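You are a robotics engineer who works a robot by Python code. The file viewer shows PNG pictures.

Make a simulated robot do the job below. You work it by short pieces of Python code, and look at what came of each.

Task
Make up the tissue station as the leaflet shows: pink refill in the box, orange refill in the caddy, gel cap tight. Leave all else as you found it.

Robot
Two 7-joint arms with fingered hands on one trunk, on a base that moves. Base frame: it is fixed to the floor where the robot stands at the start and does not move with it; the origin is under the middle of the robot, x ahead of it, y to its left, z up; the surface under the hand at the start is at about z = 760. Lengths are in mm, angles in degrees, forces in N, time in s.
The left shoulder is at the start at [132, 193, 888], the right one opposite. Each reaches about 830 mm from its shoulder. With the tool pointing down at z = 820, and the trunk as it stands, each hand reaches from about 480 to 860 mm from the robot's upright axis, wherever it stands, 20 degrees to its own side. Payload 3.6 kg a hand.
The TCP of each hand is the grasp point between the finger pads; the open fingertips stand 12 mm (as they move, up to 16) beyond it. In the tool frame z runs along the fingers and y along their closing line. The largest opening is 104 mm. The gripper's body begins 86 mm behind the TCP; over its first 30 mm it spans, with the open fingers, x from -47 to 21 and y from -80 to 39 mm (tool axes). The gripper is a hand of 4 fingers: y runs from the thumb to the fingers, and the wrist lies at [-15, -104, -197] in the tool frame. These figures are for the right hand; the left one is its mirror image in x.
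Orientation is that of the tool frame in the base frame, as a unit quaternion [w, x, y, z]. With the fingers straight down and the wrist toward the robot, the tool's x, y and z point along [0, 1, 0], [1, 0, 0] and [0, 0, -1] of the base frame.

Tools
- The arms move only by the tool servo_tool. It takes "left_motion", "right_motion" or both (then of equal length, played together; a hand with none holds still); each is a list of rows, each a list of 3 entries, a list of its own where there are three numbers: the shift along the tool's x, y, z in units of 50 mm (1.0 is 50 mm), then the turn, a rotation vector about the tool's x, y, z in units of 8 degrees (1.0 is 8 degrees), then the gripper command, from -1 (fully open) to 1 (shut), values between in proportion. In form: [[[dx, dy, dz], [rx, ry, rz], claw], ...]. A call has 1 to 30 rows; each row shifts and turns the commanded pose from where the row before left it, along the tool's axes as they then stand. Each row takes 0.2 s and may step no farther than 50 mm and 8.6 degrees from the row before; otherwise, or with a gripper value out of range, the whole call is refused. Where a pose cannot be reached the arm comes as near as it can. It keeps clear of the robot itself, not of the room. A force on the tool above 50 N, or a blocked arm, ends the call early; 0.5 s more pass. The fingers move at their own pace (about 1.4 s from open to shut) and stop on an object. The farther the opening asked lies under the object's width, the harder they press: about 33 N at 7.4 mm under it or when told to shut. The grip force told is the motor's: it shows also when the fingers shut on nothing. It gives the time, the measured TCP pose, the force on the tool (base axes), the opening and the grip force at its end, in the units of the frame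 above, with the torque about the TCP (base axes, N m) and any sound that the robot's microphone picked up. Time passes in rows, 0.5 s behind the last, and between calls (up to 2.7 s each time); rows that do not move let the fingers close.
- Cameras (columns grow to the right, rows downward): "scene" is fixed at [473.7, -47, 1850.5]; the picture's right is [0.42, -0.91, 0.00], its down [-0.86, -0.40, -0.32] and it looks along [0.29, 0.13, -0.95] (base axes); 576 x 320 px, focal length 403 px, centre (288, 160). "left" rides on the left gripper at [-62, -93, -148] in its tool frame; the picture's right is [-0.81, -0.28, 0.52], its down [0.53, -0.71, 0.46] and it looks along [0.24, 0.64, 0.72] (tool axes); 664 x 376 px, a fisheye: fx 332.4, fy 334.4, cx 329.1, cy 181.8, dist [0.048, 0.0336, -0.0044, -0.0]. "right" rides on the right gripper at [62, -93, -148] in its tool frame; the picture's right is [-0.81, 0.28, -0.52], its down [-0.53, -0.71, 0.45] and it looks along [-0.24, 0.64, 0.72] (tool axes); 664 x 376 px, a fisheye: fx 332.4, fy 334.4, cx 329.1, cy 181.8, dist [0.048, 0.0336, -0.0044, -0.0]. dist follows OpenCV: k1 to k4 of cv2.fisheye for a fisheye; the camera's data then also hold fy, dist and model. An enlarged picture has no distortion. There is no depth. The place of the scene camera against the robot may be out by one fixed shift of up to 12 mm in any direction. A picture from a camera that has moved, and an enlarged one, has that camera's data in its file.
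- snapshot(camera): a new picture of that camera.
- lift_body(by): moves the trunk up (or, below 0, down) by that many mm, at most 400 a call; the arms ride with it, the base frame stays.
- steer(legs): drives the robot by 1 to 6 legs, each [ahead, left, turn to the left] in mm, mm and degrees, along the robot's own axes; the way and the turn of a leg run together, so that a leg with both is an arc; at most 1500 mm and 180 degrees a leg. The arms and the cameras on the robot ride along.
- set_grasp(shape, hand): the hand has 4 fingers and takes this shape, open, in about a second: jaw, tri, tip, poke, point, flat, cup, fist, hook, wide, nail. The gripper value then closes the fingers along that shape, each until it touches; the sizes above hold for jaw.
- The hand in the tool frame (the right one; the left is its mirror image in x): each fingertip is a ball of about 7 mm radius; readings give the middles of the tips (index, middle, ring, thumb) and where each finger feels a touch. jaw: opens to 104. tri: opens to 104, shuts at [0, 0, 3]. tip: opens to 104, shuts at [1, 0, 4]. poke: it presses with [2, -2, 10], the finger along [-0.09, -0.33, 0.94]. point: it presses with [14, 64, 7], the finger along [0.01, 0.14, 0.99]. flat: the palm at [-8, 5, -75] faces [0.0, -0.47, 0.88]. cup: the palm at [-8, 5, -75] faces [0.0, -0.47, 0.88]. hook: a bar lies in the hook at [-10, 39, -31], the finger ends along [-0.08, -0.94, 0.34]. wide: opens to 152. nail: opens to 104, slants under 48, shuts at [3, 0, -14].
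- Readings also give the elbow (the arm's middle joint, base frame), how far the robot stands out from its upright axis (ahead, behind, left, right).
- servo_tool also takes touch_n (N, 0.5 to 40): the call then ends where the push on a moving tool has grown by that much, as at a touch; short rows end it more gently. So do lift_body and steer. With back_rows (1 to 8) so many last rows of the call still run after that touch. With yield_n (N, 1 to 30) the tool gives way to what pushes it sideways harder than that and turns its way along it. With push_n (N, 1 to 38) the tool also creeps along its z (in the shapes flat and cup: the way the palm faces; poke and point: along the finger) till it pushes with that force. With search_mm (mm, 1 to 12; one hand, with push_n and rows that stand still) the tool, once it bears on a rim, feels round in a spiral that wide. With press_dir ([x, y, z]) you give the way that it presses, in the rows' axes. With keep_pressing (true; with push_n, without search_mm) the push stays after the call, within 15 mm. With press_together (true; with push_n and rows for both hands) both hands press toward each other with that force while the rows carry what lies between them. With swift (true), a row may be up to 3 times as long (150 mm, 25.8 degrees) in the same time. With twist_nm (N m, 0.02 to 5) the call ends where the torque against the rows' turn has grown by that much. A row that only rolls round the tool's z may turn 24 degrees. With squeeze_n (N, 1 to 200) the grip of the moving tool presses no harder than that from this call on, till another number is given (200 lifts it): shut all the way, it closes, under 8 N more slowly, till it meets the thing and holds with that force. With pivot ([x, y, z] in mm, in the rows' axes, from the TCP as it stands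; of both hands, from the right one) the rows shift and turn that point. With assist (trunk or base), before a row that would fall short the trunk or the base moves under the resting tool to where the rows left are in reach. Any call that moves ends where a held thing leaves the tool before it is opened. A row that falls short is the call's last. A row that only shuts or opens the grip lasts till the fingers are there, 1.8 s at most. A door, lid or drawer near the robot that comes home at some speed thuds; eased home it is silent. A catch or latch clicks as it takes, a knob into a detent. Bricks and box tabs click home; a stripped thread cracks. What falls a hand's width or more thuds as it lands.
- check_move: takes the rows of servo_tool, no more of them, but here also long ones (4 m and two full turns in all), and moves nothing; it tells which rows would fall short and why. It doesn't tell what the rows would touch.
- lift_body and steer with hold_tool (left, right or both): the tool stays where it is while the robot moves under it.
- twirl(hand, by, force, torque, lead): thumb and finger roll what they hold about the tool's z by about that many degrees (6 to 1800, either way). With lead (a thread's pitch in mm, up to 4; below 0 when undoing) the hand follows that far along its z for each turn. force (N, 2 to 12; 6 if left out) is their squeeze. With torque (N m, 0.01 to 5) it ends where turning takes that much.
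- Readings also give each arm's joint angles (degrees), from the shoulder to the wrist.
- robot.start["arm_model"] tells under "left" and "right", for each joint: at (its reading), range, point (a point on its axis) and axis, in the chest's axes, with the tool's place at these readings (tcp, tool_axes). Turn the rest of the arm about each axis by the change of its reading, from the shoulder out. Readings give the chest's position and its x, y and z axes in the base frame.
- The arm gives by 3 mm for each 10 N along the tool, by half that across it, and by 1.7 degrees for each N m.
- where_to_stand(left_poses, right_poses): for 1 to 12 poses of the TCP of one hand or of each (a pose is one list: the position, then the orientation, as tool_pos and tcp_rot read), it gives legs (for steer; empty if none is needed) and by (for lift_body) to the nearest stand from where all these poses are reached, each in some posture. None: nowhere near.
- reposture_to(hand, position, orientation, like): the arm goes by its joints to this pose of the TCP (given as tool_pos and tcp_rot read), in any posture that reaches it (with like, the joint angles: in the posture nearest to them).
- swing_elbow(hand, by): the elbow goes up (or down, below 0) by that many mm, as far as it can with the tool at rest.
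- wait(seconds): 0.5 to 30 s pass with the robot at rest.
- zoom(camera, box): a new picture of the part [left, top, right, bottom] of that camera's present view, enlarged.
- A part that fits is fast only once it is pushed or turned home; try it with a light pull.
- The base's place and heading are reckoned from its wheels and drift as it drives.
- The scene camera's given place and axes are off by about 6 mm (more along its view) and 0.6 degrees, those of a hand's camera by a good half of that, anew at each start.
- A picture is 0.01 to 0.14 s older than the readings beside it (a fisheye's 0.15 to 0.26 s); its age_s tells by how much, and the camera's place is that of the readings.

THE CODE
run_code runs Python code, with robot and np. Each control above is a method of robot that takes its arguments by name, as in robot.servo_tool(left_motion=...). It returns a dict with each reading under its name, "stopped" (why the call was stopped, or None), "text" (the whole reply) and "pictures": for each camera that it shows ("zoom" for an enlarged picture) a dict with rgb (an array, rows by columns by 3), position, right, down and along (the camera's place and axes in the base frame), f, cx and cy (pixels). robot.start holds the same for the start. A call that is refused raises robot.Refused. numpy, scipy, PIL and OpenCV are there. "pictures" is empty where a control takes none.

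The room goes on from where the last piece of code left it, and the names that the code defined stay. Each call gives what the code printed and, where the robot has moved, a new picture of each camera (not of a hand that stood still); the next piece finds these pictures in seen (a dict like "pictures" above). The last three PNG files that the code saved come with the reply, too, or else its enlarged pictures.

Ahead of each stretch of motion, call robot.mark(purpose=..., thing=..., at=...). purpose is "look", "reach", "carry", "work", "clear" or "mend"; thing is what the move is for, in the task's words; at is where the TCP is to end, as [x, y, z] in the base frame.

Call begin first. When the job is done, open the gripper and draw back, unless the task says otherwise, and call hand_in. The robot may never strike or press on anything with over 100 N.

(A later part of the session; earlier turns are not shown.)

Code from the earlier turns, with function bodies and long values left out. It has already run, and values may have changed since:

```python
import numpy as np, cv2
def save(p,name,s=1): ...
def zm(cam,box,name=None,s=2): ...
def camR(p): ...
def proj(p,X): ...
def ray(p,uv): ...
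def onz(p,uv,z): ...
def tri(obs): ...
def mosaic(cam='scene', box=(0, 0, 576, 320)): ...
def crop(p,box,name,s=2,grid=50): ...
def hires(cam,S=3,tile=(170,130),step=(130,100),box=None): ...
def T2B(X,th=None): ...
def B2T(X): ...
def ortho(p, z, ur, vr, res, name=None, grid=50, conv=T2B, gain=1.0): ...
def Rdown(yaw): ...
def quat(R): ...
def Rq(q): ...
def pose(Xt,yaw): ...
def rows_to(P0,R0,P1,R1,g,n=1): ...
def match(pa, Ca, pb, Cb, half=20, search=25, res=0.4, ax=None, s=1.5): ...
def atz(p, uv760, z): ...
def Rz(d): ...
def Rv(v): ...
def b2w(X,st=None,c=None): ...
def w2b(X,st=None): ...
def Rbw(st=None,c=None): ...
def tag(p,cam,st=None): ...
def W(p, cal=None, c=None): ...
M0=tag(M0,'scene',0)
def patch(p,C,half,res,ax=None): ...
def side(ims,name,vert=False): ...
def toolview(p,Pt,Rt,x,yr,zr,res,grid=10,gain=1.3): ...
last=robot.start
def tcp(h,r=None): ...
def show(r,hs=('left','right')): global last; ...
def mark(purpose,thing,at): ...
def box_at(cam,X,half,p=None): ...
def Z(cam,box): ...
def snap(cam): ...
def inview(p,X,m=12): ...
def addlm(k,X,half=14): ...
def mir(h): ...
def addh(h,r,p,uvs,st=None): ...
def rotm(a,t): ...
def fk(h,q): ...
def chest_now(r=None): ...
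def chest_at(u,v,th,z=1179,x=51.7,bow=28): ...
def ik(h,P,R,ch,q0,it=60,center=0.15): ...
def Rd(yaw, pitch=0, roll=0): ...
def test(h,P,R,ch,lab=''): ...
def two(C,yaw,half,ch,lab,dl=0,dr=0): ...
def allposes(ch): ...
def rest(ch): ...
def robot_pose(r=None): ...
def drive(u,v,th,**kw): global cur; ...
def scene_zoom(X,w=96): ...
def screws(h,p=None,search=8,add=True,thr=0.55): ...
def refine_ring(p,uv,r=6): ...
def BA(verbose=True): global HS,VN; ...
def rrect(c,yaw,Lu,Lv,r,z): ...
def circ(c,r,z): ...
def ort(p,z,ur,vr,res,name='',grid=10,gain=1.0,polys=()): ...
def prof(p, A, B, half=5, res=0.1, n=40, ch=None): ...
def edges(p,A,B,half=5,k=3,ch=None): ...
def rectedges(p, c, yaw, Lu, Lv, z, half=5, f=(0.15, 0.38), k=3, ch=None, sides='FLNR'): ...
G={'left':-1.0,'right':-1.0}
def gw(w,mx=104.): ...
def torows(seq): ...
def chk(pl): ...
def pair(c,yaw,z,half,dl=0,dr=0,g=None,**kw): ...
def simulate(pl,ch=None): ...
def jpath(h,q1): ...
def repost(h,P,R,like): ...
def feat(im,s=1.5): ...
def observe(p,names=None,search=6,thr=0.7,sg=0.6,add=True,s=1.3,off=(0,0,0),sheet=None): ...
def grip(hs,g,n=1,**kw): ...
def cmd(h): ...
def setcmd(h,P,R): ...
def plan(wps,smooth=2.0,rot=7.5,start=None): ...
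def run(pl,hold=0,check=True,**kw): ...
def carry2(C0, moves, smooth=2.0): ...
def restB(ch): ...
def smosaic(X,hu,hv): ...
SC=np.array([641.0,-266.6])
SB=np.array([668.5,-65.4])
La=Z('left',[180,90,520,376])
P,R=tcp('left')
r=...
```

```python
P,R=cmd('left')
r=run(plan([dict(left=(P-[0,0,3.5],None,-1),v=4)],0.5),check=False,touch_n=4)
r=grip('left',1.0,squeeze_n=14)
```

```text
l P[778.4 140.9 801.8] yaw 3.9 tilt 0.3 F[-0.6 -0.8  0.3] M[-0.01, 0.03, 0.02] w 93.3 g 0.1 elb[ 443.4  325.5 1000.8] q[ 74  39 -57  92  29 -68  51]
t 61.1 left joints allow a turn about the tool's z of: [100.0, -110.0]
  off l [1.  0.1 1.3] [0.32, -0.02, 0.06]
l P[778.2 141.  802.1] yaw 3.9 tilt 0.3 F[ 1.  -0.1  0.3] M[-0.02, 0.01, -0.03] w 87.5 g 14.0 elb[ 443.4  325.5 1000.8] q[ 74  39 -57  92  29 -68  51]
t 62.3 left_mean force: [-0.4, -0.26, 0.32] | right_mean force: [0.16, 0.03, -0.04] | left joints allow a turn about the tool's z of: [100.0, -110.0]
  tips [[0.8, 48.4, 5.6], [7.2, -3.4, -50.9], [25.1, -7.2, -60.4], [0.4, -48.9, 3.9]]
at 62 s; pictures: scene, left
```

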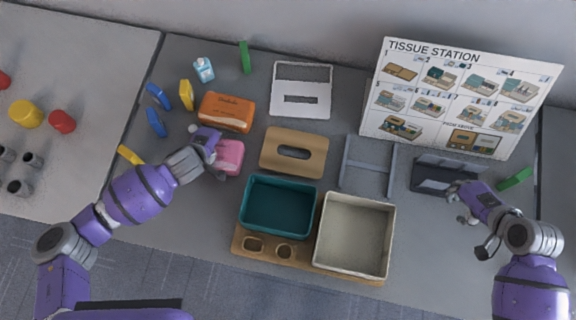

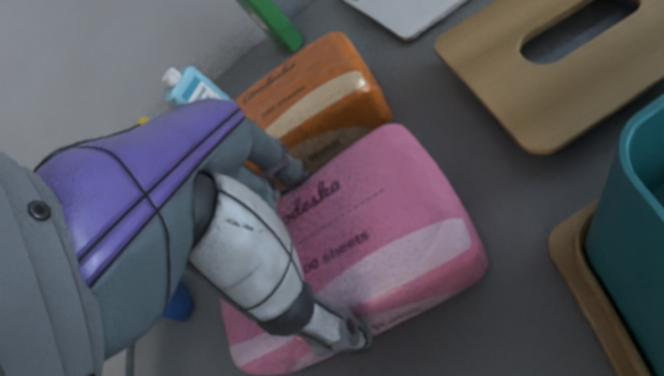

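```python
P,R=cmd('left')
mark('carry','pink refill',[668.5,-65.4,915])
pl=plan([dict(left=(P+[0,0,25],None,1),v=10),dict(left=(P+[-15,-15,118],None,1),v=28),dict(left=([668.5,-65.4,918],Rd(1.1),1),v=30)]);simulate(pl)
r=run(pl,hold=2);print(r['left_fingertips'])
```

```text
left least margin 15 lowest elbow 1004 end [  95.   21.  -76.  114.   35. -100.   81.]
16 rows: every row is in reach
l P[669.3 -67.7 920.4] yaw 0.9 tilt 0.4 F[-0.8 -0.5 -1.4] M[-0.02, -0.03, -0.03] w 87.5 g 14.0 elb[ 509.4  212.9 1016.7] q[  85   17  -66  113   26 -106   72]
t 66.1 left_mean force: [-0.28, -0.04, -0.72] | right_mean force: [0.19, 0.14, -0.19] | left joints allow a turn about the tool's z of: [230.0, -100.0]
  off l [ 0.8 -2.3  2.4] [0.4, -0.12, -0.17]
[[0.8, 48.4, 5.6], [8.0, -2.5, -58.9], [25.4, -3.8, -66.3], [0.2, -48.3, 3.3]]
at 66 s; pictures: scene, left
```

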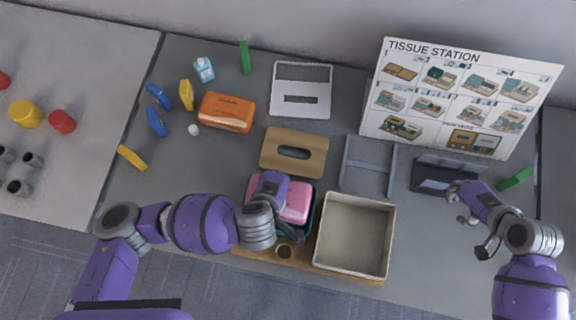

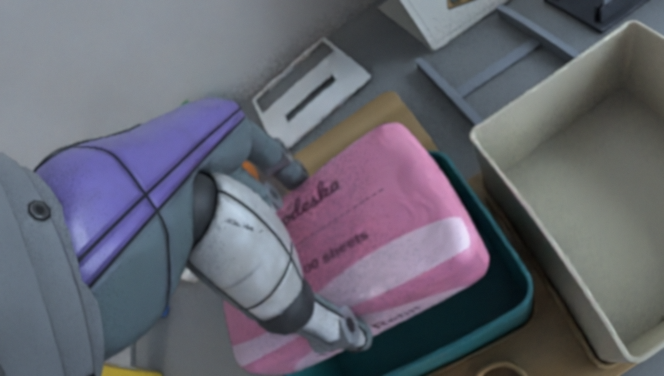

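```python
Sa=smosaic([668,-65,900],75,110);La=Z('left',[200,90,560,376])
polys=[rrect(SB,1.1,124.4,174.3,13,859),rrect(SB,1.1,93,150,10,932)]
side([ort(p,932,(580,760),(-175,45),0.3,'',10,1.0,polys) for p in (Sa,La)],'a.png')
```

```text
at 66 s; pictures: a.png
```

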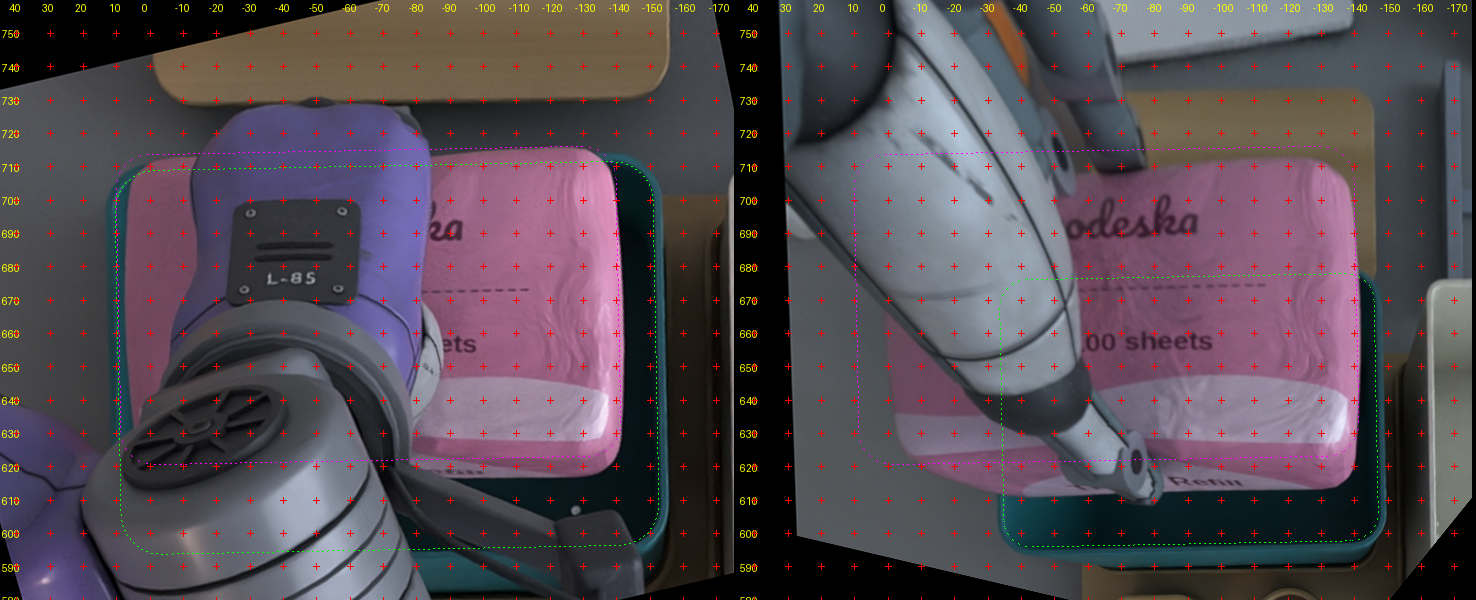

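```python
P,R=cmd('left')
mark('carry','pink refill',[668.5,-65.4,812])
r=run(plan([dict(left=(P+[-0.5,1.5,-50],None,1),v=22)],1.0))
if not r['stopped']: r=run(plan([dict(left=(P+[-0.5,1.5,-110],None,1),v=5)],0.5),touch_n=3.5,check=False)
print(r['left_fingertips'])
```

```text
4 rows: every row is in reach
l P[667.7 -64.1 869. ] yaw 0.9 tilt 0.4 F[-0.4  1.  -0.9] M[0.0, 0.0, -0.01] w 87.5 g 13.8 elb[491.7 221.  992.3] q[ 80  18 -69 111  21 -99  72]
t 67.4 left joints allow a turn about the tool's z of: [230.0, -100.0]
  off l [-0.3 -0.2  1. ] [0.4, -0.12, -0.17]
STOPPED stopped in row 13 (left hand): the force on the tool changed by as much as was asked; the commanded pose now lies on the row's line, as far along as the tool got
l P[669.3 -63.5 815.8] yaw 0.9 tilt 0.3 F[ 0.  -0.3  1.6] M[-0.01, 0.06, -0.04] w 87.4 g 14.6 elb[478.2 221.8 973.7] q[ 76  19 -72 107  16 -92  74]
t 70.5 left joints allow a turn about the tool's z of: [220.0, -110.0] | stopped in row 13 (left hand): the force on the tool changed by as much as was asked; the commanded pose now lies on the row's line, as far along as the tool got
  off l [1.3 0.4 7.8] [0.23, -0.1, -0.17]
[[0.8, 48.4, 5.6], [8.0, -2.5, -58.9], [25.4, -3.8, -66.3], [0.2, -48.3, 3.3]]
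at 71 s; pictures: scene, left
```

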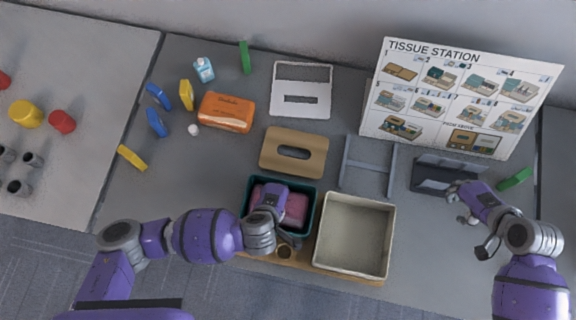

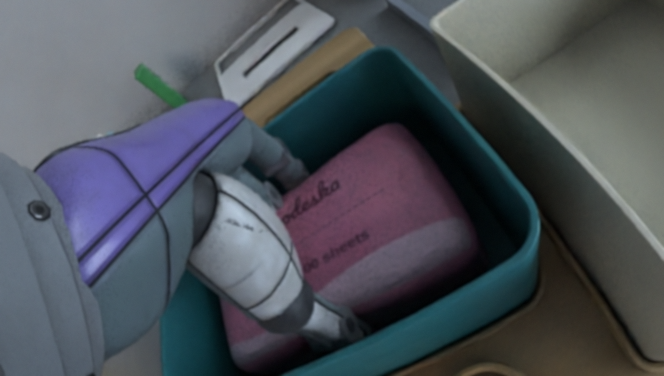

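```python
mark('clear','pink refill',[669,-64,900])
r=grip('left',gw(96),2)
```

```text
l P[668.1 -64.  815. ] yaw 0.9 tilt 0.4 F[-0.6 -0.1  1.1] M[-0.03, 0.08, 0.0] w 95.3 g 0.1 elb[475.7 221.8 972.3] q[ 76  19 -72 107  16 -92  74]
t 71.8 left_mean force: [0.01, -0.29, 0.65] | left_touch: [[-2.4, 61.0, 8.2], -, -, [-2.0, -63.1, 6.9]] | right_mean force: [0.12, -0.01, -0.08] | left joints allow a turn about the tool's z of: [220.0, -110.0]
  tips [[0.2, 54.3, 3.7], [8.1, -4.1, -47.1], [25.3, -7.0, -54.3], [-0.2, -55.0, 3.3]]
at 72 s; pictures: scene, left
```

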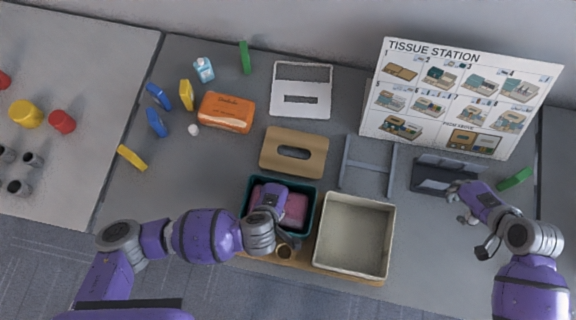

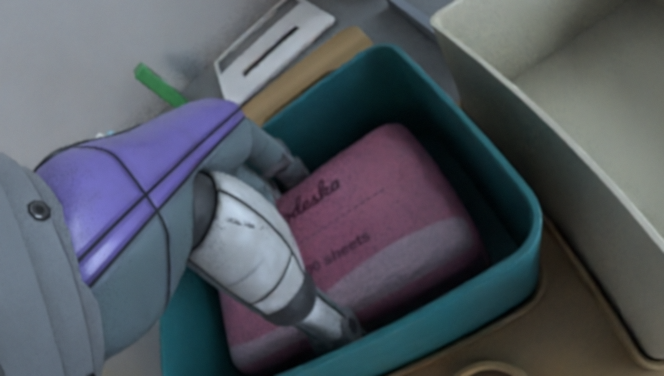

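```python
P,R=cmd('left')
r=run(plan([dict(left=(P+[0,0,16],None,gw(96)),v=5),dict(left=(P+[0,0,24],None,gw(88)),v=5),dict(left=(P+[0,0,80],None,gw(88)),v=22)],1.0))
Sa=scene_zoom([668,-100,850])
ort(M0,817,(845,975),(55,235),0.25,'a.png',10,1.2)
```

```text
9 rows: every row is in reach
STOPPED stopped in row 7 (left hand): the held thing left the tool; the commanded pose is now the measured one
l P[667.9 -63.4 838.8] yaw 0.9 tilt 0.3 F[-0.3 -0.1  1.8] M[-0.02, -0.04, 0.01] w 84.6 g 13.3 elb[481.4 220.5 976.7] q[ 77  19 -70 109  17 -96  73]
t 73.6 left joints allow a turn about the tool's z of: [220.0, -30.0] | stopped in row 7 (left hand): the held thing left the tool; the commanded pose is now the measured one
  off l [ -0.2   0.6 -56.2] [-0.18, -0.15, -0.0]
at 74 s; pictures: scene, left, a.png
```

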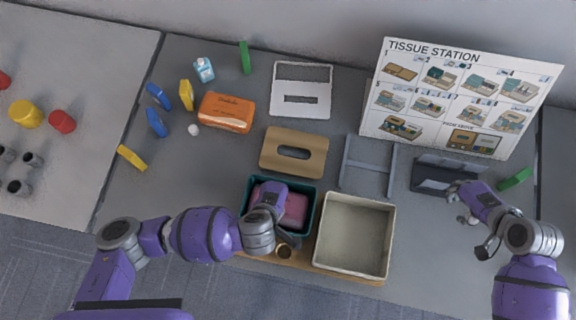

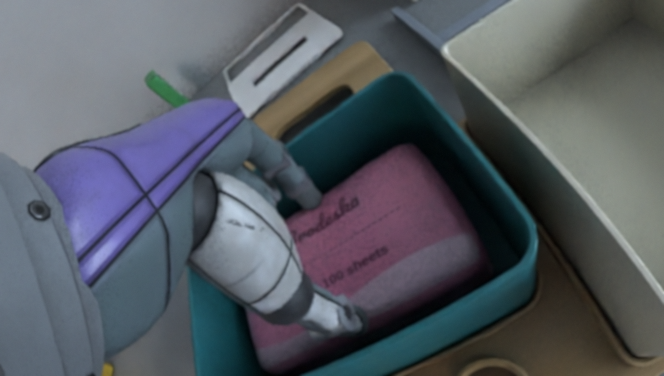

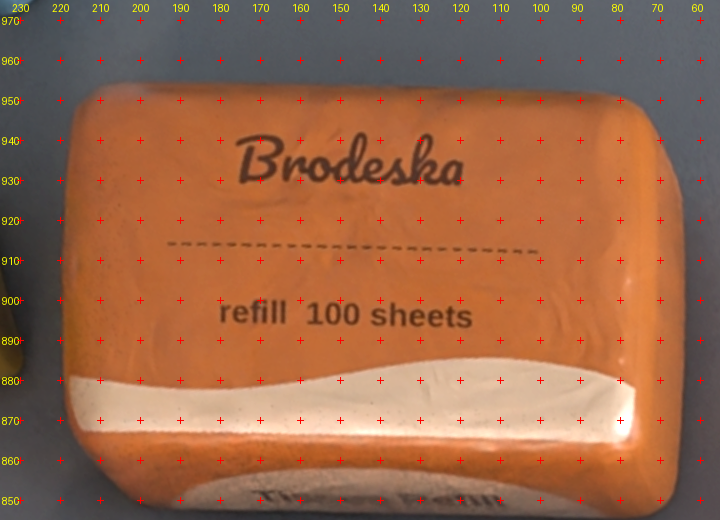

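```python
G['left']=gw(88)
P,R=cmd('left')
r=run(plan([dict(left=(None,None,gw(94)),n=2),dict(left=(P+[0,0,55],None,gw(94)),v=16)],0.6),check=False)
if not r['stopped']:
    mark('reach','orange refill',[913,147,836])
    pl=plan([dict(left=([730,0,905],None,gw(100))),dict(left=([900,140,865],Rd(-1.3),-1)),dict(left=([912.5,146.5,836],Rd(-1.3),-1),v=20)]);simulate(pl);r=run(pl,hold=1);print(r['left_fingertips'])
```

```text
l P[666.6 -64.8 892.7] yaw 0.9 tilt 0.3 F[ 0.2 -0.1  0.3] M[0.0, -0.03, 0.01] w 93.1 g 0.2 elb[496.6 216.1 997.8] q[  82   18  -67  113   23 -103   72]
t 76.1 left joints allow a turn about the tool's z of: [230.0, -100.0]
  off l [-1.3 -1.4 -1.1] [-0.0, 0.0, -0.0]
left least margin 14 lowest elbow 1008 end [ 95.  20. -62.  44.  48. -52.  22.]
11 rows: every row is in reach
l P[911.6 145.8 835.8] yaw -0.9 tilt 0.2 F[ 0.3 -0.2 -0.2] M[0.01, -0.01, 0.03] w 100.2 g 0.0 elb[ 525.8  225.4 1051.5] q[ 92  19 -55  45  42 -54  20]
t 78.6 left joints allow a turn about the tool's z of: [20.0, -50.0]
  off l [-0.9 -0.7 -0.2] [0.18, 0.14, 0.35]
[[0.4, 56.8, 3.0], [9.7, -4.3, -48.3], [25.2, -7.1, -54.8], [0.0, -59.2, 1.6]]
at 79 s; pictures: scene, left
```

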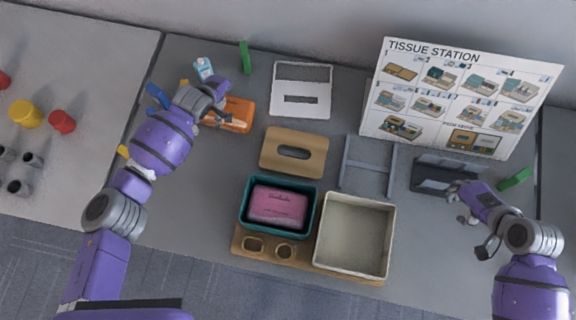

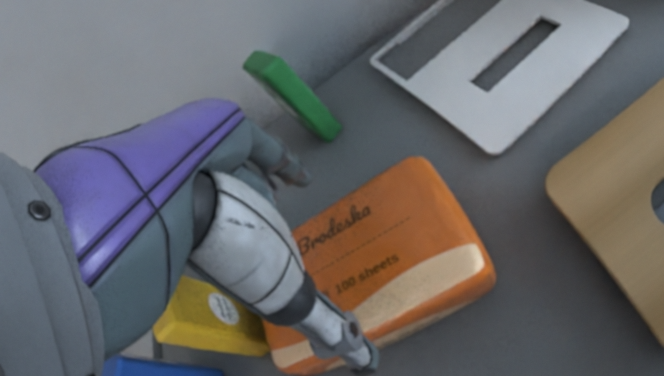

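```python
P,R=cmd('left')
mark('reach','orange refill',[912,146.4,801])
r=run(plan([dict(left=([912.3,146.8,824],None,-1),v=8),dict(left=([912.3,146.8,801],None,-1),v=5)],1.0),touch_n=4,check=False)
r=grip('left',1.0,squeeze_n=12)
```

```text
l P[911.5 146.9 800.5] yaw -1.3 tilt 0.1 F[-1.  -0.1  0.7] M[0.0, 0.01, -0.01] w 100.2 g 0.0 elb[ 526.7  210.3 1045.1] q[ 90  16 -54  37  43 -48  17]
t 80.8 left joints allow a turn about the tool's z of: [10.0, -40.0]
  off l [-0.8  0.1 -0.5] [-0.09, -0.07, 0.03]
l P[911.3 147.3 800.3] yaw -1.3 tilt 0.1 F[ 0.   0.1 -0.6] M[-0.01, 0.02, -0.03] w 90.9 g 11.8 elb[ 525.4  208.2 1042.8] q[ 90  16 -54  37  43 -48  17]
t 81.7 left_mean force: [0.09, 0.18, -0.16] | right_mean force: [0.16, 0.13, 0.31] | left joints allow a turn about the tool's z of: [10.0, -40.0]
  tips [[0.4, 50.9, 3.9], [9.1, -3.6, -48.9], [25.0, -7.3, -57.3], [0.6, -52.2, 2.8]]
at 82 s; pictures: scene, left
```

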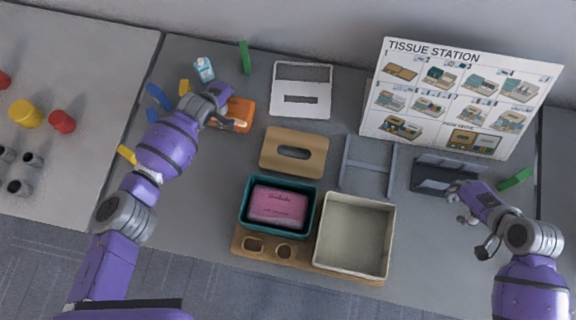

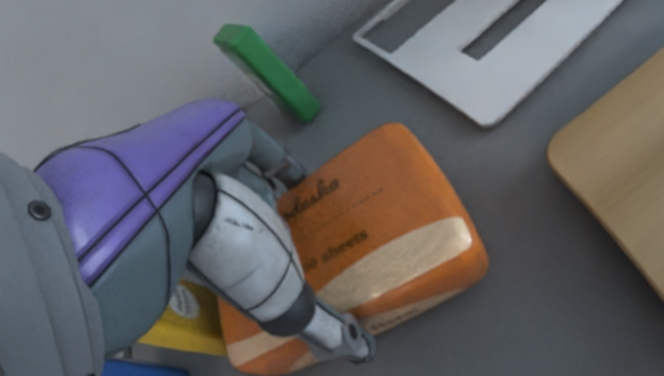

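```python
P,R=cmd('left')
mark('carry','orange refill',[669,-266,912])
pl=plan([dict(left=(P+[0,0,25],None,1),v=10),dict(left=(P+[-60,-50,125],None,1),v=28),dict(left=([690,-180,928],Rd(0.8),1),v=36),dict(left=([669,-266.2,912],Rd(0.8),1),v=28)]);simulate(pl)
r=run(pl,hold=1)
if r: print(r['left_fingertips'])
```

```text
left least margin 7 lowest elbow 1046 end [101. -16. -84.  75.  35. -94.  86.]
22 rows: every row is in reach
l P[ 669.2 -268.   911.2] yaw 0.8 tilt 0.0 F[-0.1  0.7 -0.6] M[0.03, 0.01, 0.01] w 92.2 g 11.7 elb[ 528.9   33.7 1094.1] q[102 -16 -85  74  36 -93  87]
t 86.5 left joints allow a turn about the tool's z of: [120.0, -20.0]
  off l [ 0.2 -1.8 -0.8] [0.0, 0.0, -0.03]
[[0.7, 49.1, 4.8], [8.5, -2.2, -58.4], [24.5, -3.7, -66.8], [0.6, -50.9, 3.1]]
at 87 s; pictures: scene, left
```

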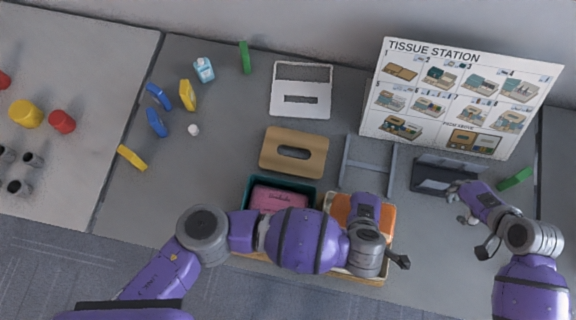

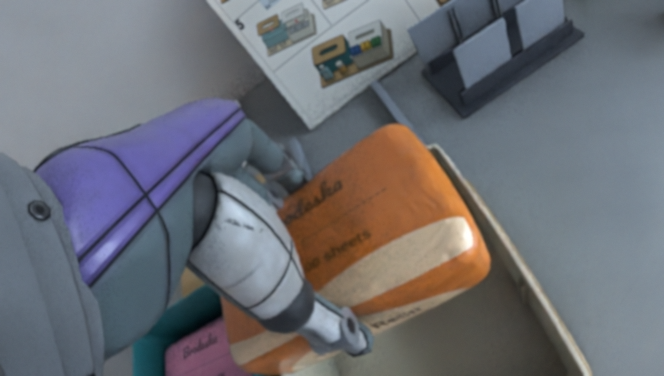

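```python
LR=Z('left',[395,0,600,130]);screws('left');RR=Z('right',[240,130,400,350])
P,R=cmd('left')
mark('carry','orange refill',[671,-266,812])
r=run(plan([dict(left=([670.5,-266,865],None,1),v=22)],1.0))
if not r['stopped']: r=run(plan([dict(left=([671.3,-266,808],None,1),v=5)],0.5),touch_n=3.5,check=False)
print(r['left_fingertips'])
```

```text
screws left [ 0.5 -0.7]0.92 [ 0.5 -0.8]0.90 [ 0.4 -0.8]0.83 [ 0.5 -0.7]0.92
4 rows: every row is in reach
l P[ 670.9 -266.   865.8] yaw 1.1 tilt 0.0 F[-0.5 -1.2 -1.7] M[0.02, -0.0, -0.02] w 92.2 g 12.5 elb[ 524.1   35.8 1072.6] q[ 99 -16 -90  71  34 -88  89]
t 87.7 left joints allow a turn about the tool's z of: [120.0, -10.0]
  off l [ 0.4 -0.   0.8] [0.0, 0.0, 0.29]
STOPPED stopped in row 12 (left hand): the force on the tool changed by as much as was asked; the commanded pose now lies on the row's line, as far along as the tool got
l P[ 671.7 -267.5  814.9] yaw 1.0 tilt 0.2 F[0.2 0.8 1.6] M[0.02, -0.02, 0.01] w 92.2 g 12.3 elb[ 511.    25.4 1053.3] q[ 94 -17 -94  66  31 -83  90]
t 90.6 left joints allow a turn about the tool's z of: [110.0, -10.0] | stopped in row 12 (left hand): the force on the tool changed by as much as was asked; the commanded pose now lies on the row's line, as far along as the tool got
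  off l [ 0.4 -1.5  6.9] [-0.02, -0.16, 0.22]
[[0.7, 49.1, 4.8], [8.5, -2.2, -58.4], [24.5, -3.7, -66.8], [0.6, -50.9, 3.1]]
at 91 s; pictures: scene, left, 263_zoom.png, 264_zoom.png, 265_zoom.png
```

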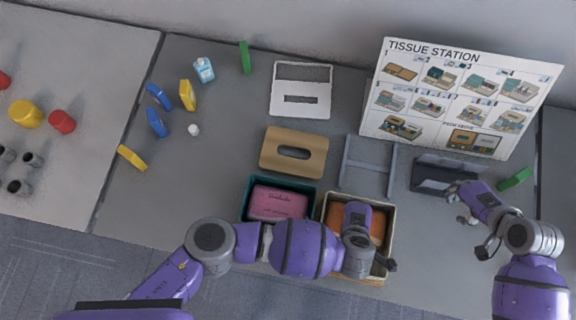

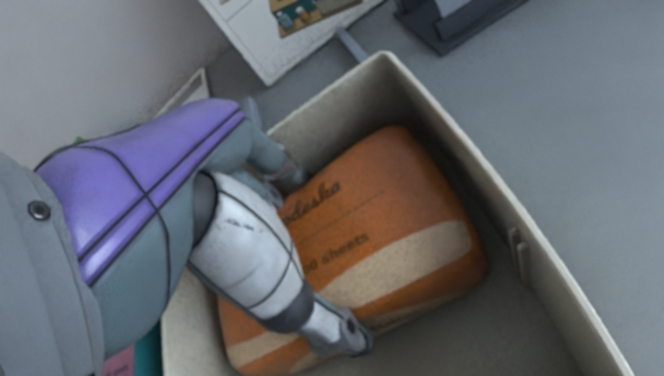

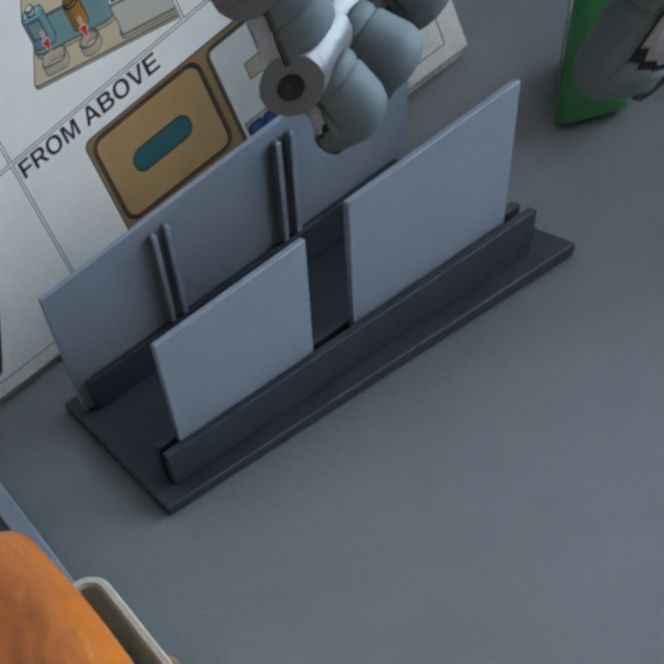

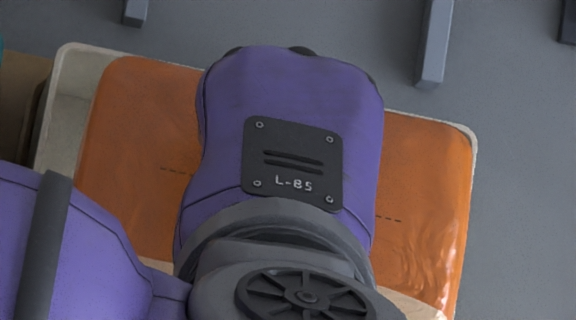

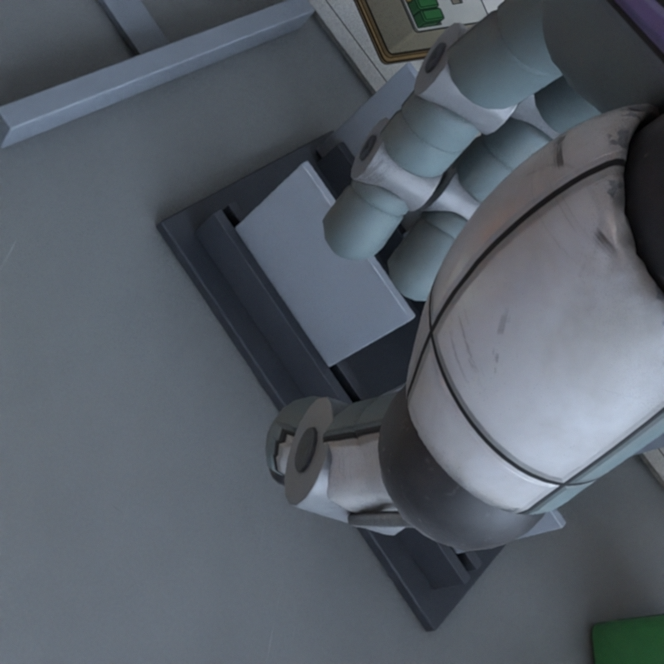

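```python
P,R=cmd('left')
mark('clear','orange refill',[720,200,935])
r=run(plan([dict(left=(P+[-3,0,0],None,gw(99)),n=3),dict(left=(None,None,gw(99)),n=1),dict(left=(P+[-4.5,0,25],None,gw(99)),v=6),dict(left=(P+[-10,5,90],None,gw(99)),v=24)],1.0))
if not r['stopped']:
    pl=plan([dict(left=([690,-150,935],Rd(-5),gw(80))),dict(left=([720,200,935],Rd(-15),gw(60)))]);r=run(pl)
```

```text
12 rows: every row is in reach
l P[ 661.8 -262.1  904.7] yaw 1.0 tilt 0.2 F[ 0.6 -0.2 -0.3] M[0.01, 0.02, -0.01] w 93.9 g 0.0 elb[ 529.7   36.  1089.1] q[101 -15 -85  78  35 -95  88]
t 93.9 left joints allow a turn about the tool's z of: [130.0, -20.0]
  off l [ 0.1  0.4 -0.2] [0.0, 0.0, -0.0]
13 rows: every row is in reach
l P[719.8 202.8 936.7] yaw -14.9 tilt 0.2 F[-0.1 -0.5 -0.4] M[0.0, 0.02, 0.0] w 61.2 g 0.1 elb[ 395.6  417.1 1144.1] q[105  66 -82 110  65 -56  34]
t 96.9 left joints allow a turn about the tool's z of: [180.0, -150.0]
  off l [-0.2  2.8  1.7] [-0.16, 0.04, 0.11]
at 97 s; pictures: scene, left
```

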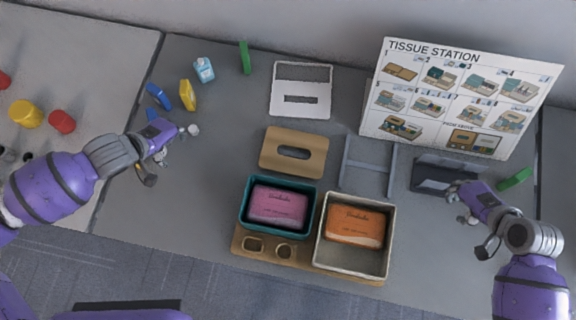

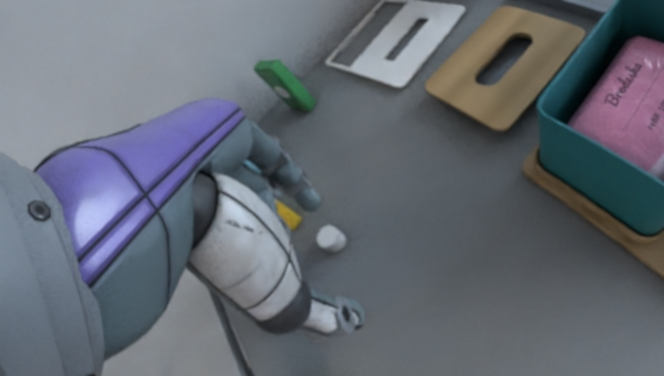

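```python
M2=smosaic([641,-266,840],105,105)
rectedges(M2,SC,0.76,184.3,178.3,854.7,4)
ort(M2,843,(535,745),(-370,-165),0.2,'a.png',10,1.2)
crop(M0,(2480,900,2960,1200),'b.png',3,20)
crop(LR,(20,60,600,530),'c.png',2.4,20)
```

```text
F ccw end [(-3.3, 34), (-2.2, -13), (0.1, -108)] cw end [(-3.3, 50), (0.0, -96), (1.0, 7)]
  L ccw end [(-2.9, 158), (-2.0, -99), (0.0, -99)] cw end [(-3.0, 233), (-2.0, -97), (0.1, -138)]
  N ccw end [(-2.7, 95), (-0.8, 3), (0.0, -21)] cw end [(-2.8, 69), (-0.1, -18), (3.3, -4)]
  R ccw end [(-3.4, 23), (-2.3, 88), (0.0, -111)] cw end [(-2.4, 88), (-0.8, 37), (0.0, -117)]
at 97 s; pictures: a.png, b.png, c.png
```

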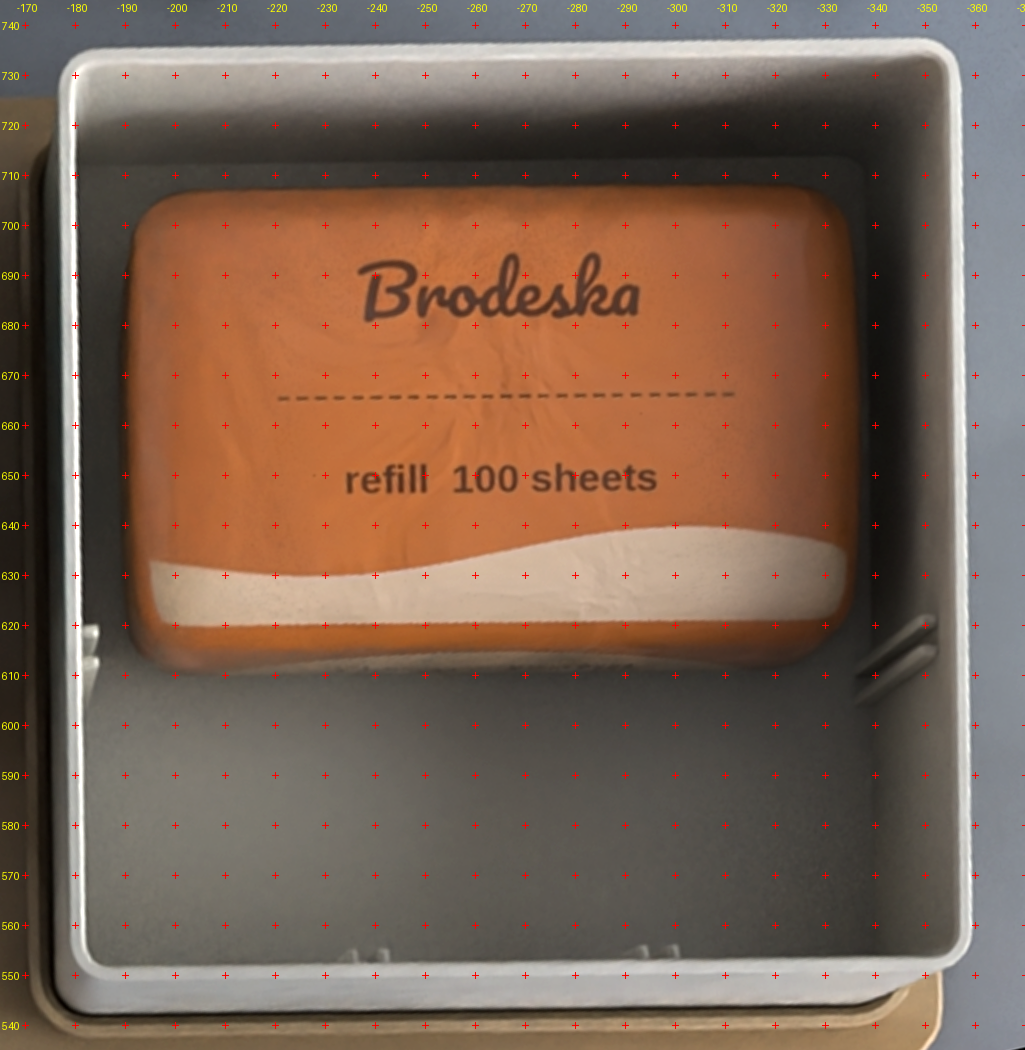

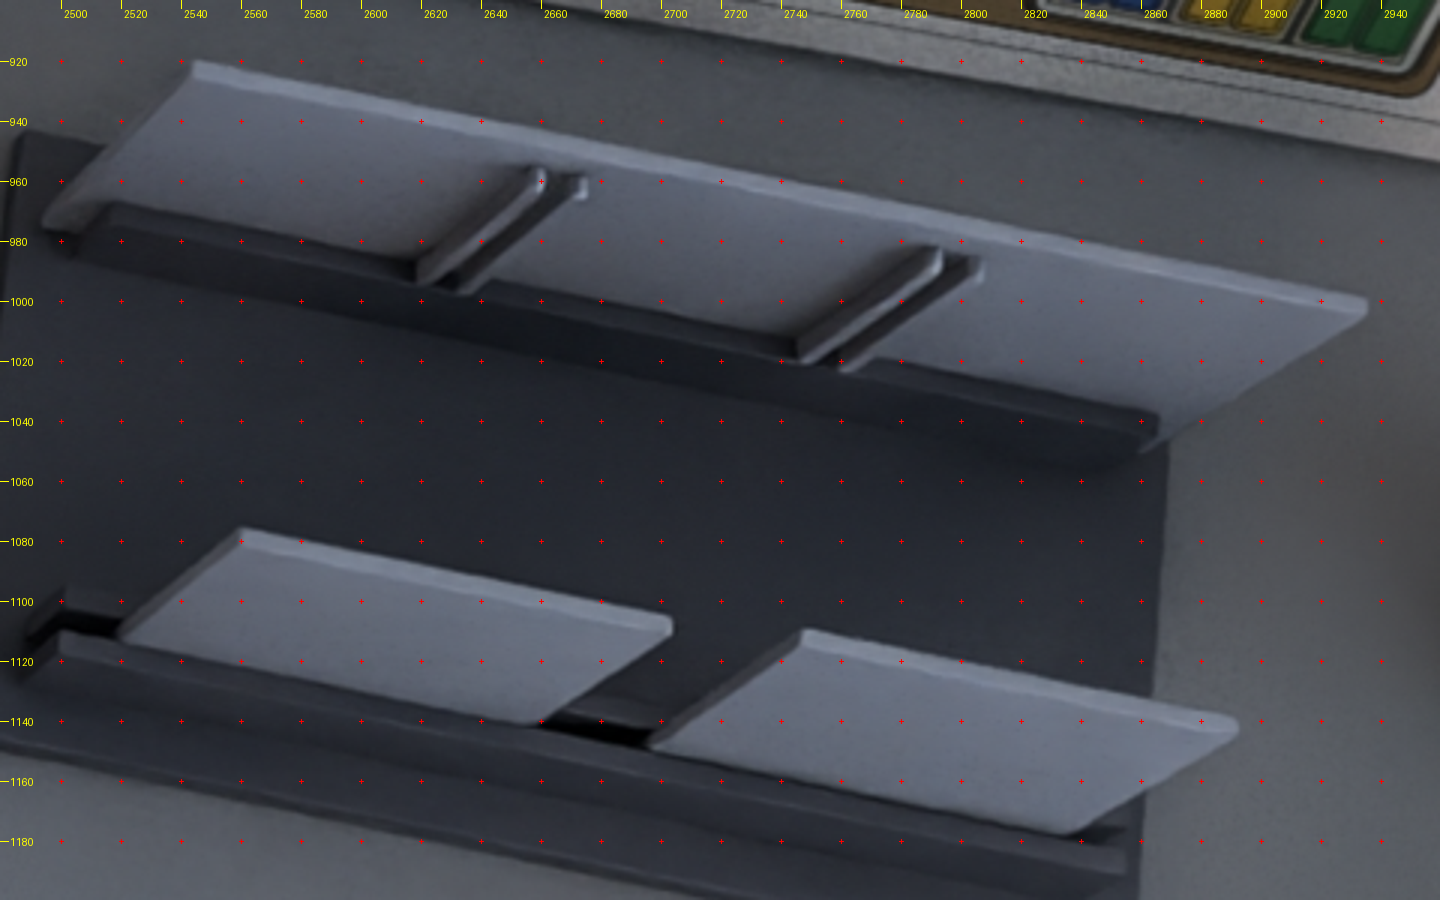

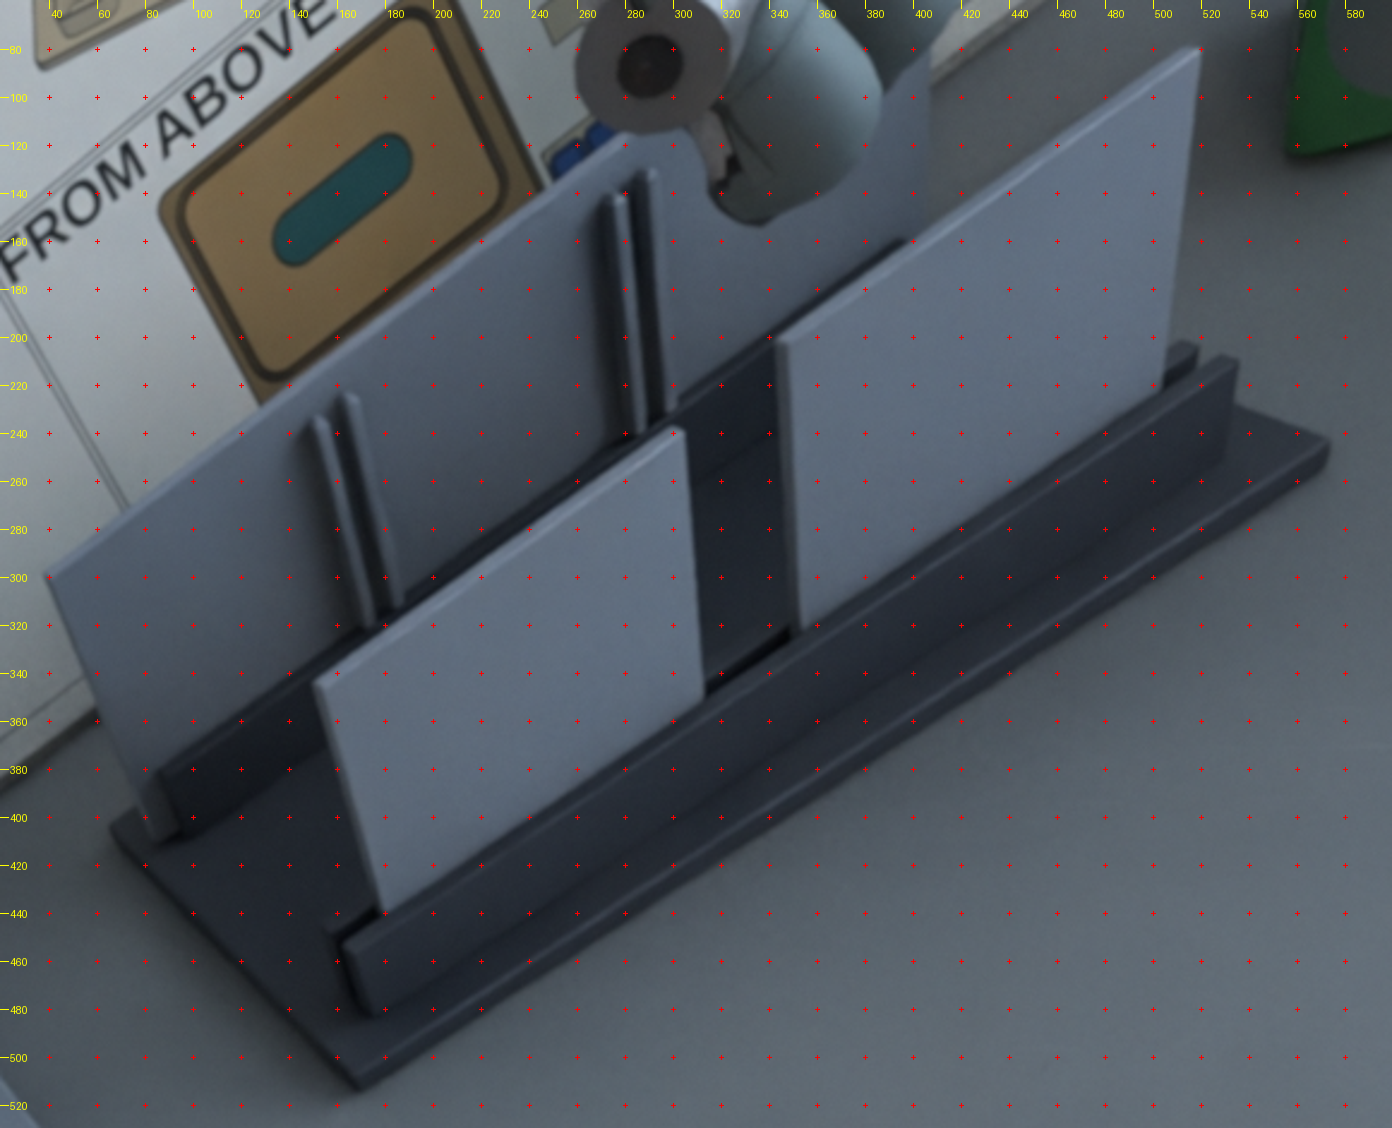

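```python
def T3(obs):
    X,e=tri([(W(p),uv) for p,uv in obs]);return X,np.round(e,1)
pk={'lTL':((2543.5,925.5),(40,301)),'lBL':((2494,976),(85,411)),'s1TL':((2560,1081),(154,346)),'s1TR':((2703.5,1111),(304.5,240)),'s2TL':((2747,1115),(348,204)),'s2TR':((2892,1144.5),(519,82)),
 'r1':((2659,962),(153,234)),'r2':((2673,964),(166,224)),'r3':((2792,989),(278,141)),'r4':((2805,991),(290,131))}
DV={}
for k,(a,b) in pk.items(): DV[k],e=T3([(M0,a),(LR,b)]);print(k,DV[k],e)
print('lTR',onz(W(M0),(2935,1003.5),DV['lTL'][2]))
for k in ('s1TL','s1TR','s2TR','lTL'): print(k,proj(W(RR),DV[k]))
crop(RR,(200,40,580,560),'a.png',2,20)
```

```text
lTL [ 890.5 -407.   841.6] [0.1 0.1]
lBL [ 891.2 -406.8  769.6] [0.1 0.1]
s1TL [ 820.8 -422.7  842.1] [0.1 0.1]
s1TR [ 821.8 -484.1  841.6] [0.2 0.2]
s2TL [ 824.4 -502.4  841.5] [0.2 0.2]
s2TR [ 825.8 -564.1  841. ] [0.4 0.4]
r1 [ 887.2 -460.   836.7] [0. 0.]
r2 [ 887.8 -466.3  836.4] [0.1 0.1]
r3 [ 888.4 -518.2  836.1] [0.2 0.2]
r4 [ 888.7 -523.7  836.3] [0.2 0.2]
lTR [ 893.5 -577.6  841.6]
s1TL [304.7 163.2]
s1TR [412.1 318.9]
s2TR [562.7 525.5]
lTL [406.7  63.9]
at 97 s; pictures: a.png
```

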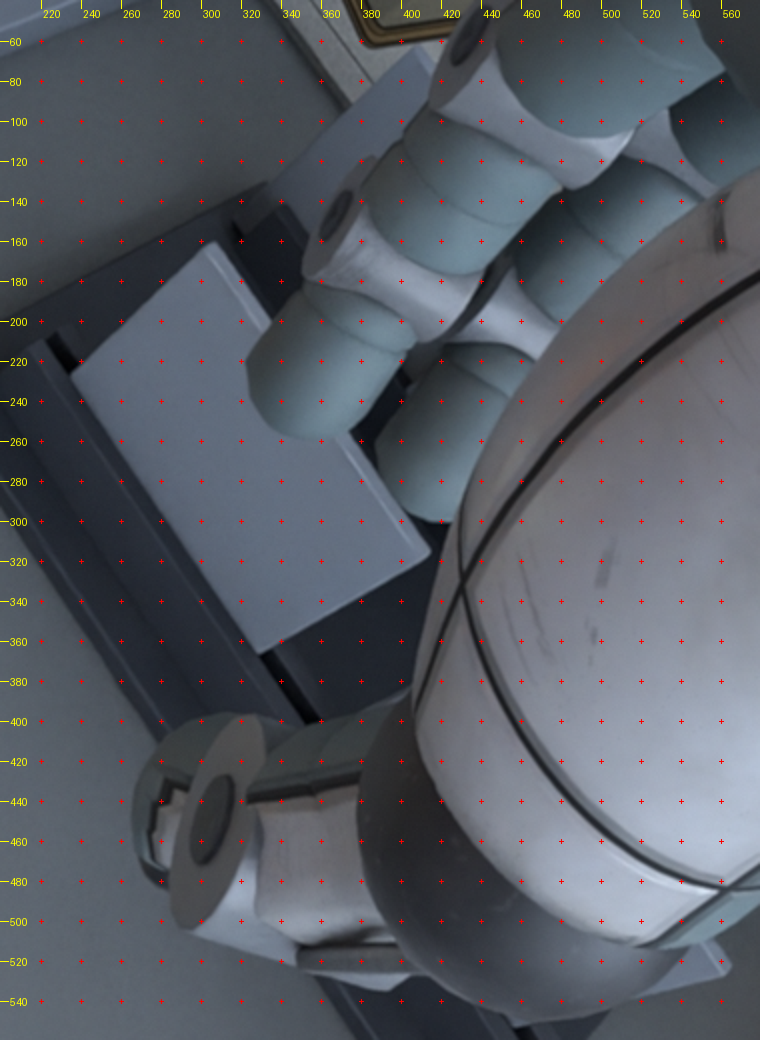

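```python
ch=chest_at(190,-240,0)
for h,P,y,lab in [('right',[893,-494,825],0,'long'),('right',[613,-264,830],0,'longin'),('right',[613,-264,925],0,'longover'),('right',[580,-235,925],90,'shortin'),('right',[580,-295,835],90,'shortin'),('left',[838,-65,790],0,'wood'),('left',[668,-65,870],0,'wood')]: test(h,P,Rd(y),ch,lab)
mark('reach','long divider',[893.5,-492.3,870])
r=drive(190,-240,0)
```

```text
long      r err   0.0 margin  52 (j2) q[ 83  29 -46  57  40 -58  18] elb[ 504. -564. 1025.]
  longin    r err   0.0 margin  17 (j6) q[ 77  30 -78 126  18 -98  82] elb[ 477. -564.  987.]
  longover  r err   0.0 margin  12 (j4) q[ 100   30  -83  132   39 -103   92] elb[ 530. -565. 1083.]
  shortin   r err   0.0 margin  24 (j4) q[ 83  35 -59 120  80 -76 -16] elb[ 489. -592. 1029.]
  shortin   r err   0.0 margin  27 (j4) q[ 63  41 -49 117  75 -74 -34] elb[ 418. -621.  976.]
  wood      l err   0.0 margin  52 (j2) q[ 74  29 -48  76  29 -63  36] elb[476.  83. 985.]
  wood      l err   0.0 margin  17 (j4) q[ 56  46 -38 127  28 -89  50] elb[389. 163. 977.]
l P[733.9   4.4 936.5] yaw -15.2 tilt 0.3 F[-0.4 -0.  -0.4] M[-0.02, 0.02, 0.0] w 61.2 g 0.1 elb[ 411.3  221.4 1144.7] q[106  66 -82 110  64 -56  34]
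r P[ 742.5 -669.8  928.6] yaw 29.5 tilt 0.0 F[ 0.1 -0.6 -1. ] M[0.01, -0.0, -0.02] w 32.5 g 0.1 elb[ 370.4 -721.6 1102.4] q[ 76  68 -41  78  92 -64 -30]
t 99.4 
robot [ 188.2 -243.9    0. ] chest [287.5, -187.7, 1183.2] out [621.0, 260.0, 535.0, 572.0]
at 99 s; pictures: scene, right, left
```

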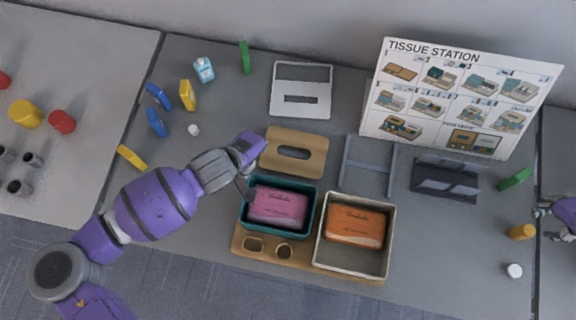

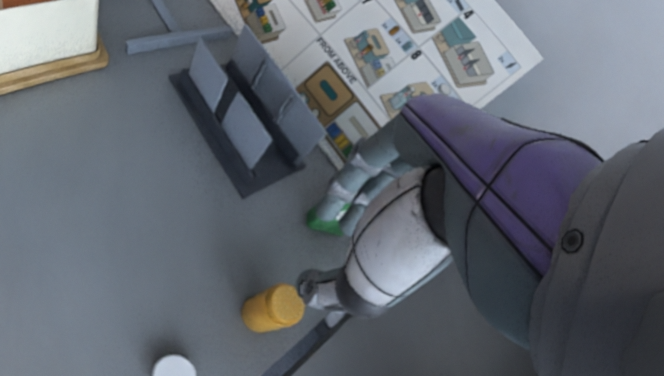

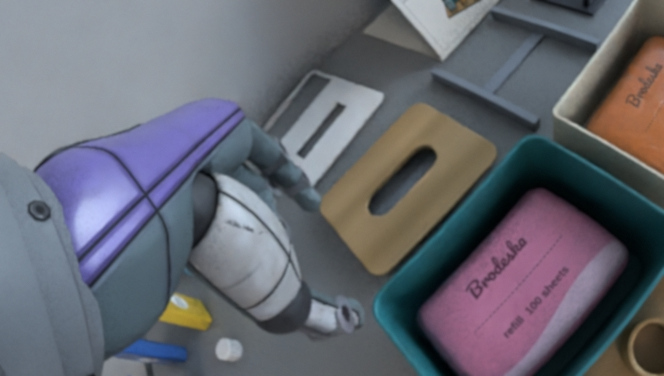

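```python
RJ=Z('right',[140,260,330,376]);RK=Z('right',[120,0,360,240]);LW=Z('left',[250,50,520,290]);LC=Z('left',[130,280,280,376])
screws('left',search=12);BA(False);observe(LW,['wd1','wd2','wd3','wd4','wl_w2','H1','H2'],thr=0.55,search=7);BA()
pl=plan([dict(right=([850,-540,905],Rd(8),gw(32))),dict(right=([893.5,-492.3,868],Rd(1.0),gw(32)),v=25)]);simulate(pl);r=run(pl)
screws('right');BA()
```

```text
screws left [2.2 1.2]0.85 [2.2 1.1]0.79 [2.2 1.1]0.84 [2.2 1.1]0.89
left wd1[-7.2 -0.1]0.28x wd2[-1.1 -0.2]0.70 wd3[-0.1 -0.7]0.59 wd4[-0.1 -0.6]0.56 wl_w2[-2.   0.1]0.65 H1[-0.4 -0.5]0.49x
{'scene': [-3.62, -2.01, 7.09, 0.45, -0.13, -0.38], 'left': [2.21, -1.27, 3.05, 0.09, 0.08, 0.46], 'right': [2.8, -1.55, 0.97, -0.04, -0.33, -0.06]} {1: [-4.12, 2.38, 0.09], 2: [-2.66, -0.25, 0.44], 3: [0.22, 2.26, 0.35]}
rms 0.31 worst [('tr4', 'left', 1, 1.4), ('tr3', 'left', 0, 0.8), ('tr7', 'right', 1, 0.8), ('wd3', 'right', 0, 0.7)] hand [0.8 0.7 0.9 0.8 0.6 0.6 0.7 0.6 0.3 0.3 0.3 0.3 0.1 0.1 0.2 0.1] view noise [0.22, 0.1, 0.02, 0.28, 0.1, 0.08, 0.14, 0.08]
right least margin 52 lowest elbow 1060 end [ 90.  33. -55.  61.  48. -59.  22.]
9 rows: every row is in reach
r P[ 894.4 -492.1  868.7] yaw 1.1 tilt 0.2 F[ 0.2 -0.5 -0.9] M[0.0, 0.0, -0.04] w 32.5 g 0.1 elb[ 513.5 -582.9 1053.5] q[ 89  32 -53  61  46 -60  21]
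t 101.6 right joints allow a turn about the tool's z of: [70.0, -40.0]
  off r [0.9 0.2 0.7] [-0.16, 0.02, 0.1]
screws right [1.1 1.1]0.81 [1.1 1.1]0.61 [1.1 1. ]0.76 [1.9 0.5]0.27
{'scene': [-3.78, -2.0, 7.05, 0.45, -0.12, -0.38], 'left': [2.25, -1.24, 3.04, 0.11, 0.09, 0.47], 'right': [2.8, -1.55, 0.95, -0.04, -0.33, -0.06]} {1: [-4.08, 2.34, 0.09], 2: [-2.62, -0.24, 0.44], 3: [0.84, 1.24, 0.48]}
rms 0.31 worst [('tr4', 'left', 1, 1.4), ('tr3', 'left', 0, 0.8), ('tr7', 'right', 1, 0.8), ('wd3', 'right', 0, 0.7)] hand [0.9 0.6 0.6 0.7 0.6 0.2 0.2 0.2 0.2 0.2 0.3 0.3 0.3 0.3 0.3 0.3] view noise [0.2, 0.1, 0.02, 0.26, 0.1, 0.08, 0.13, 0.06]
at 102 s; pictures: scene, right, 286_zoom.png, 287_zoom.png, 290_zoom.png
```

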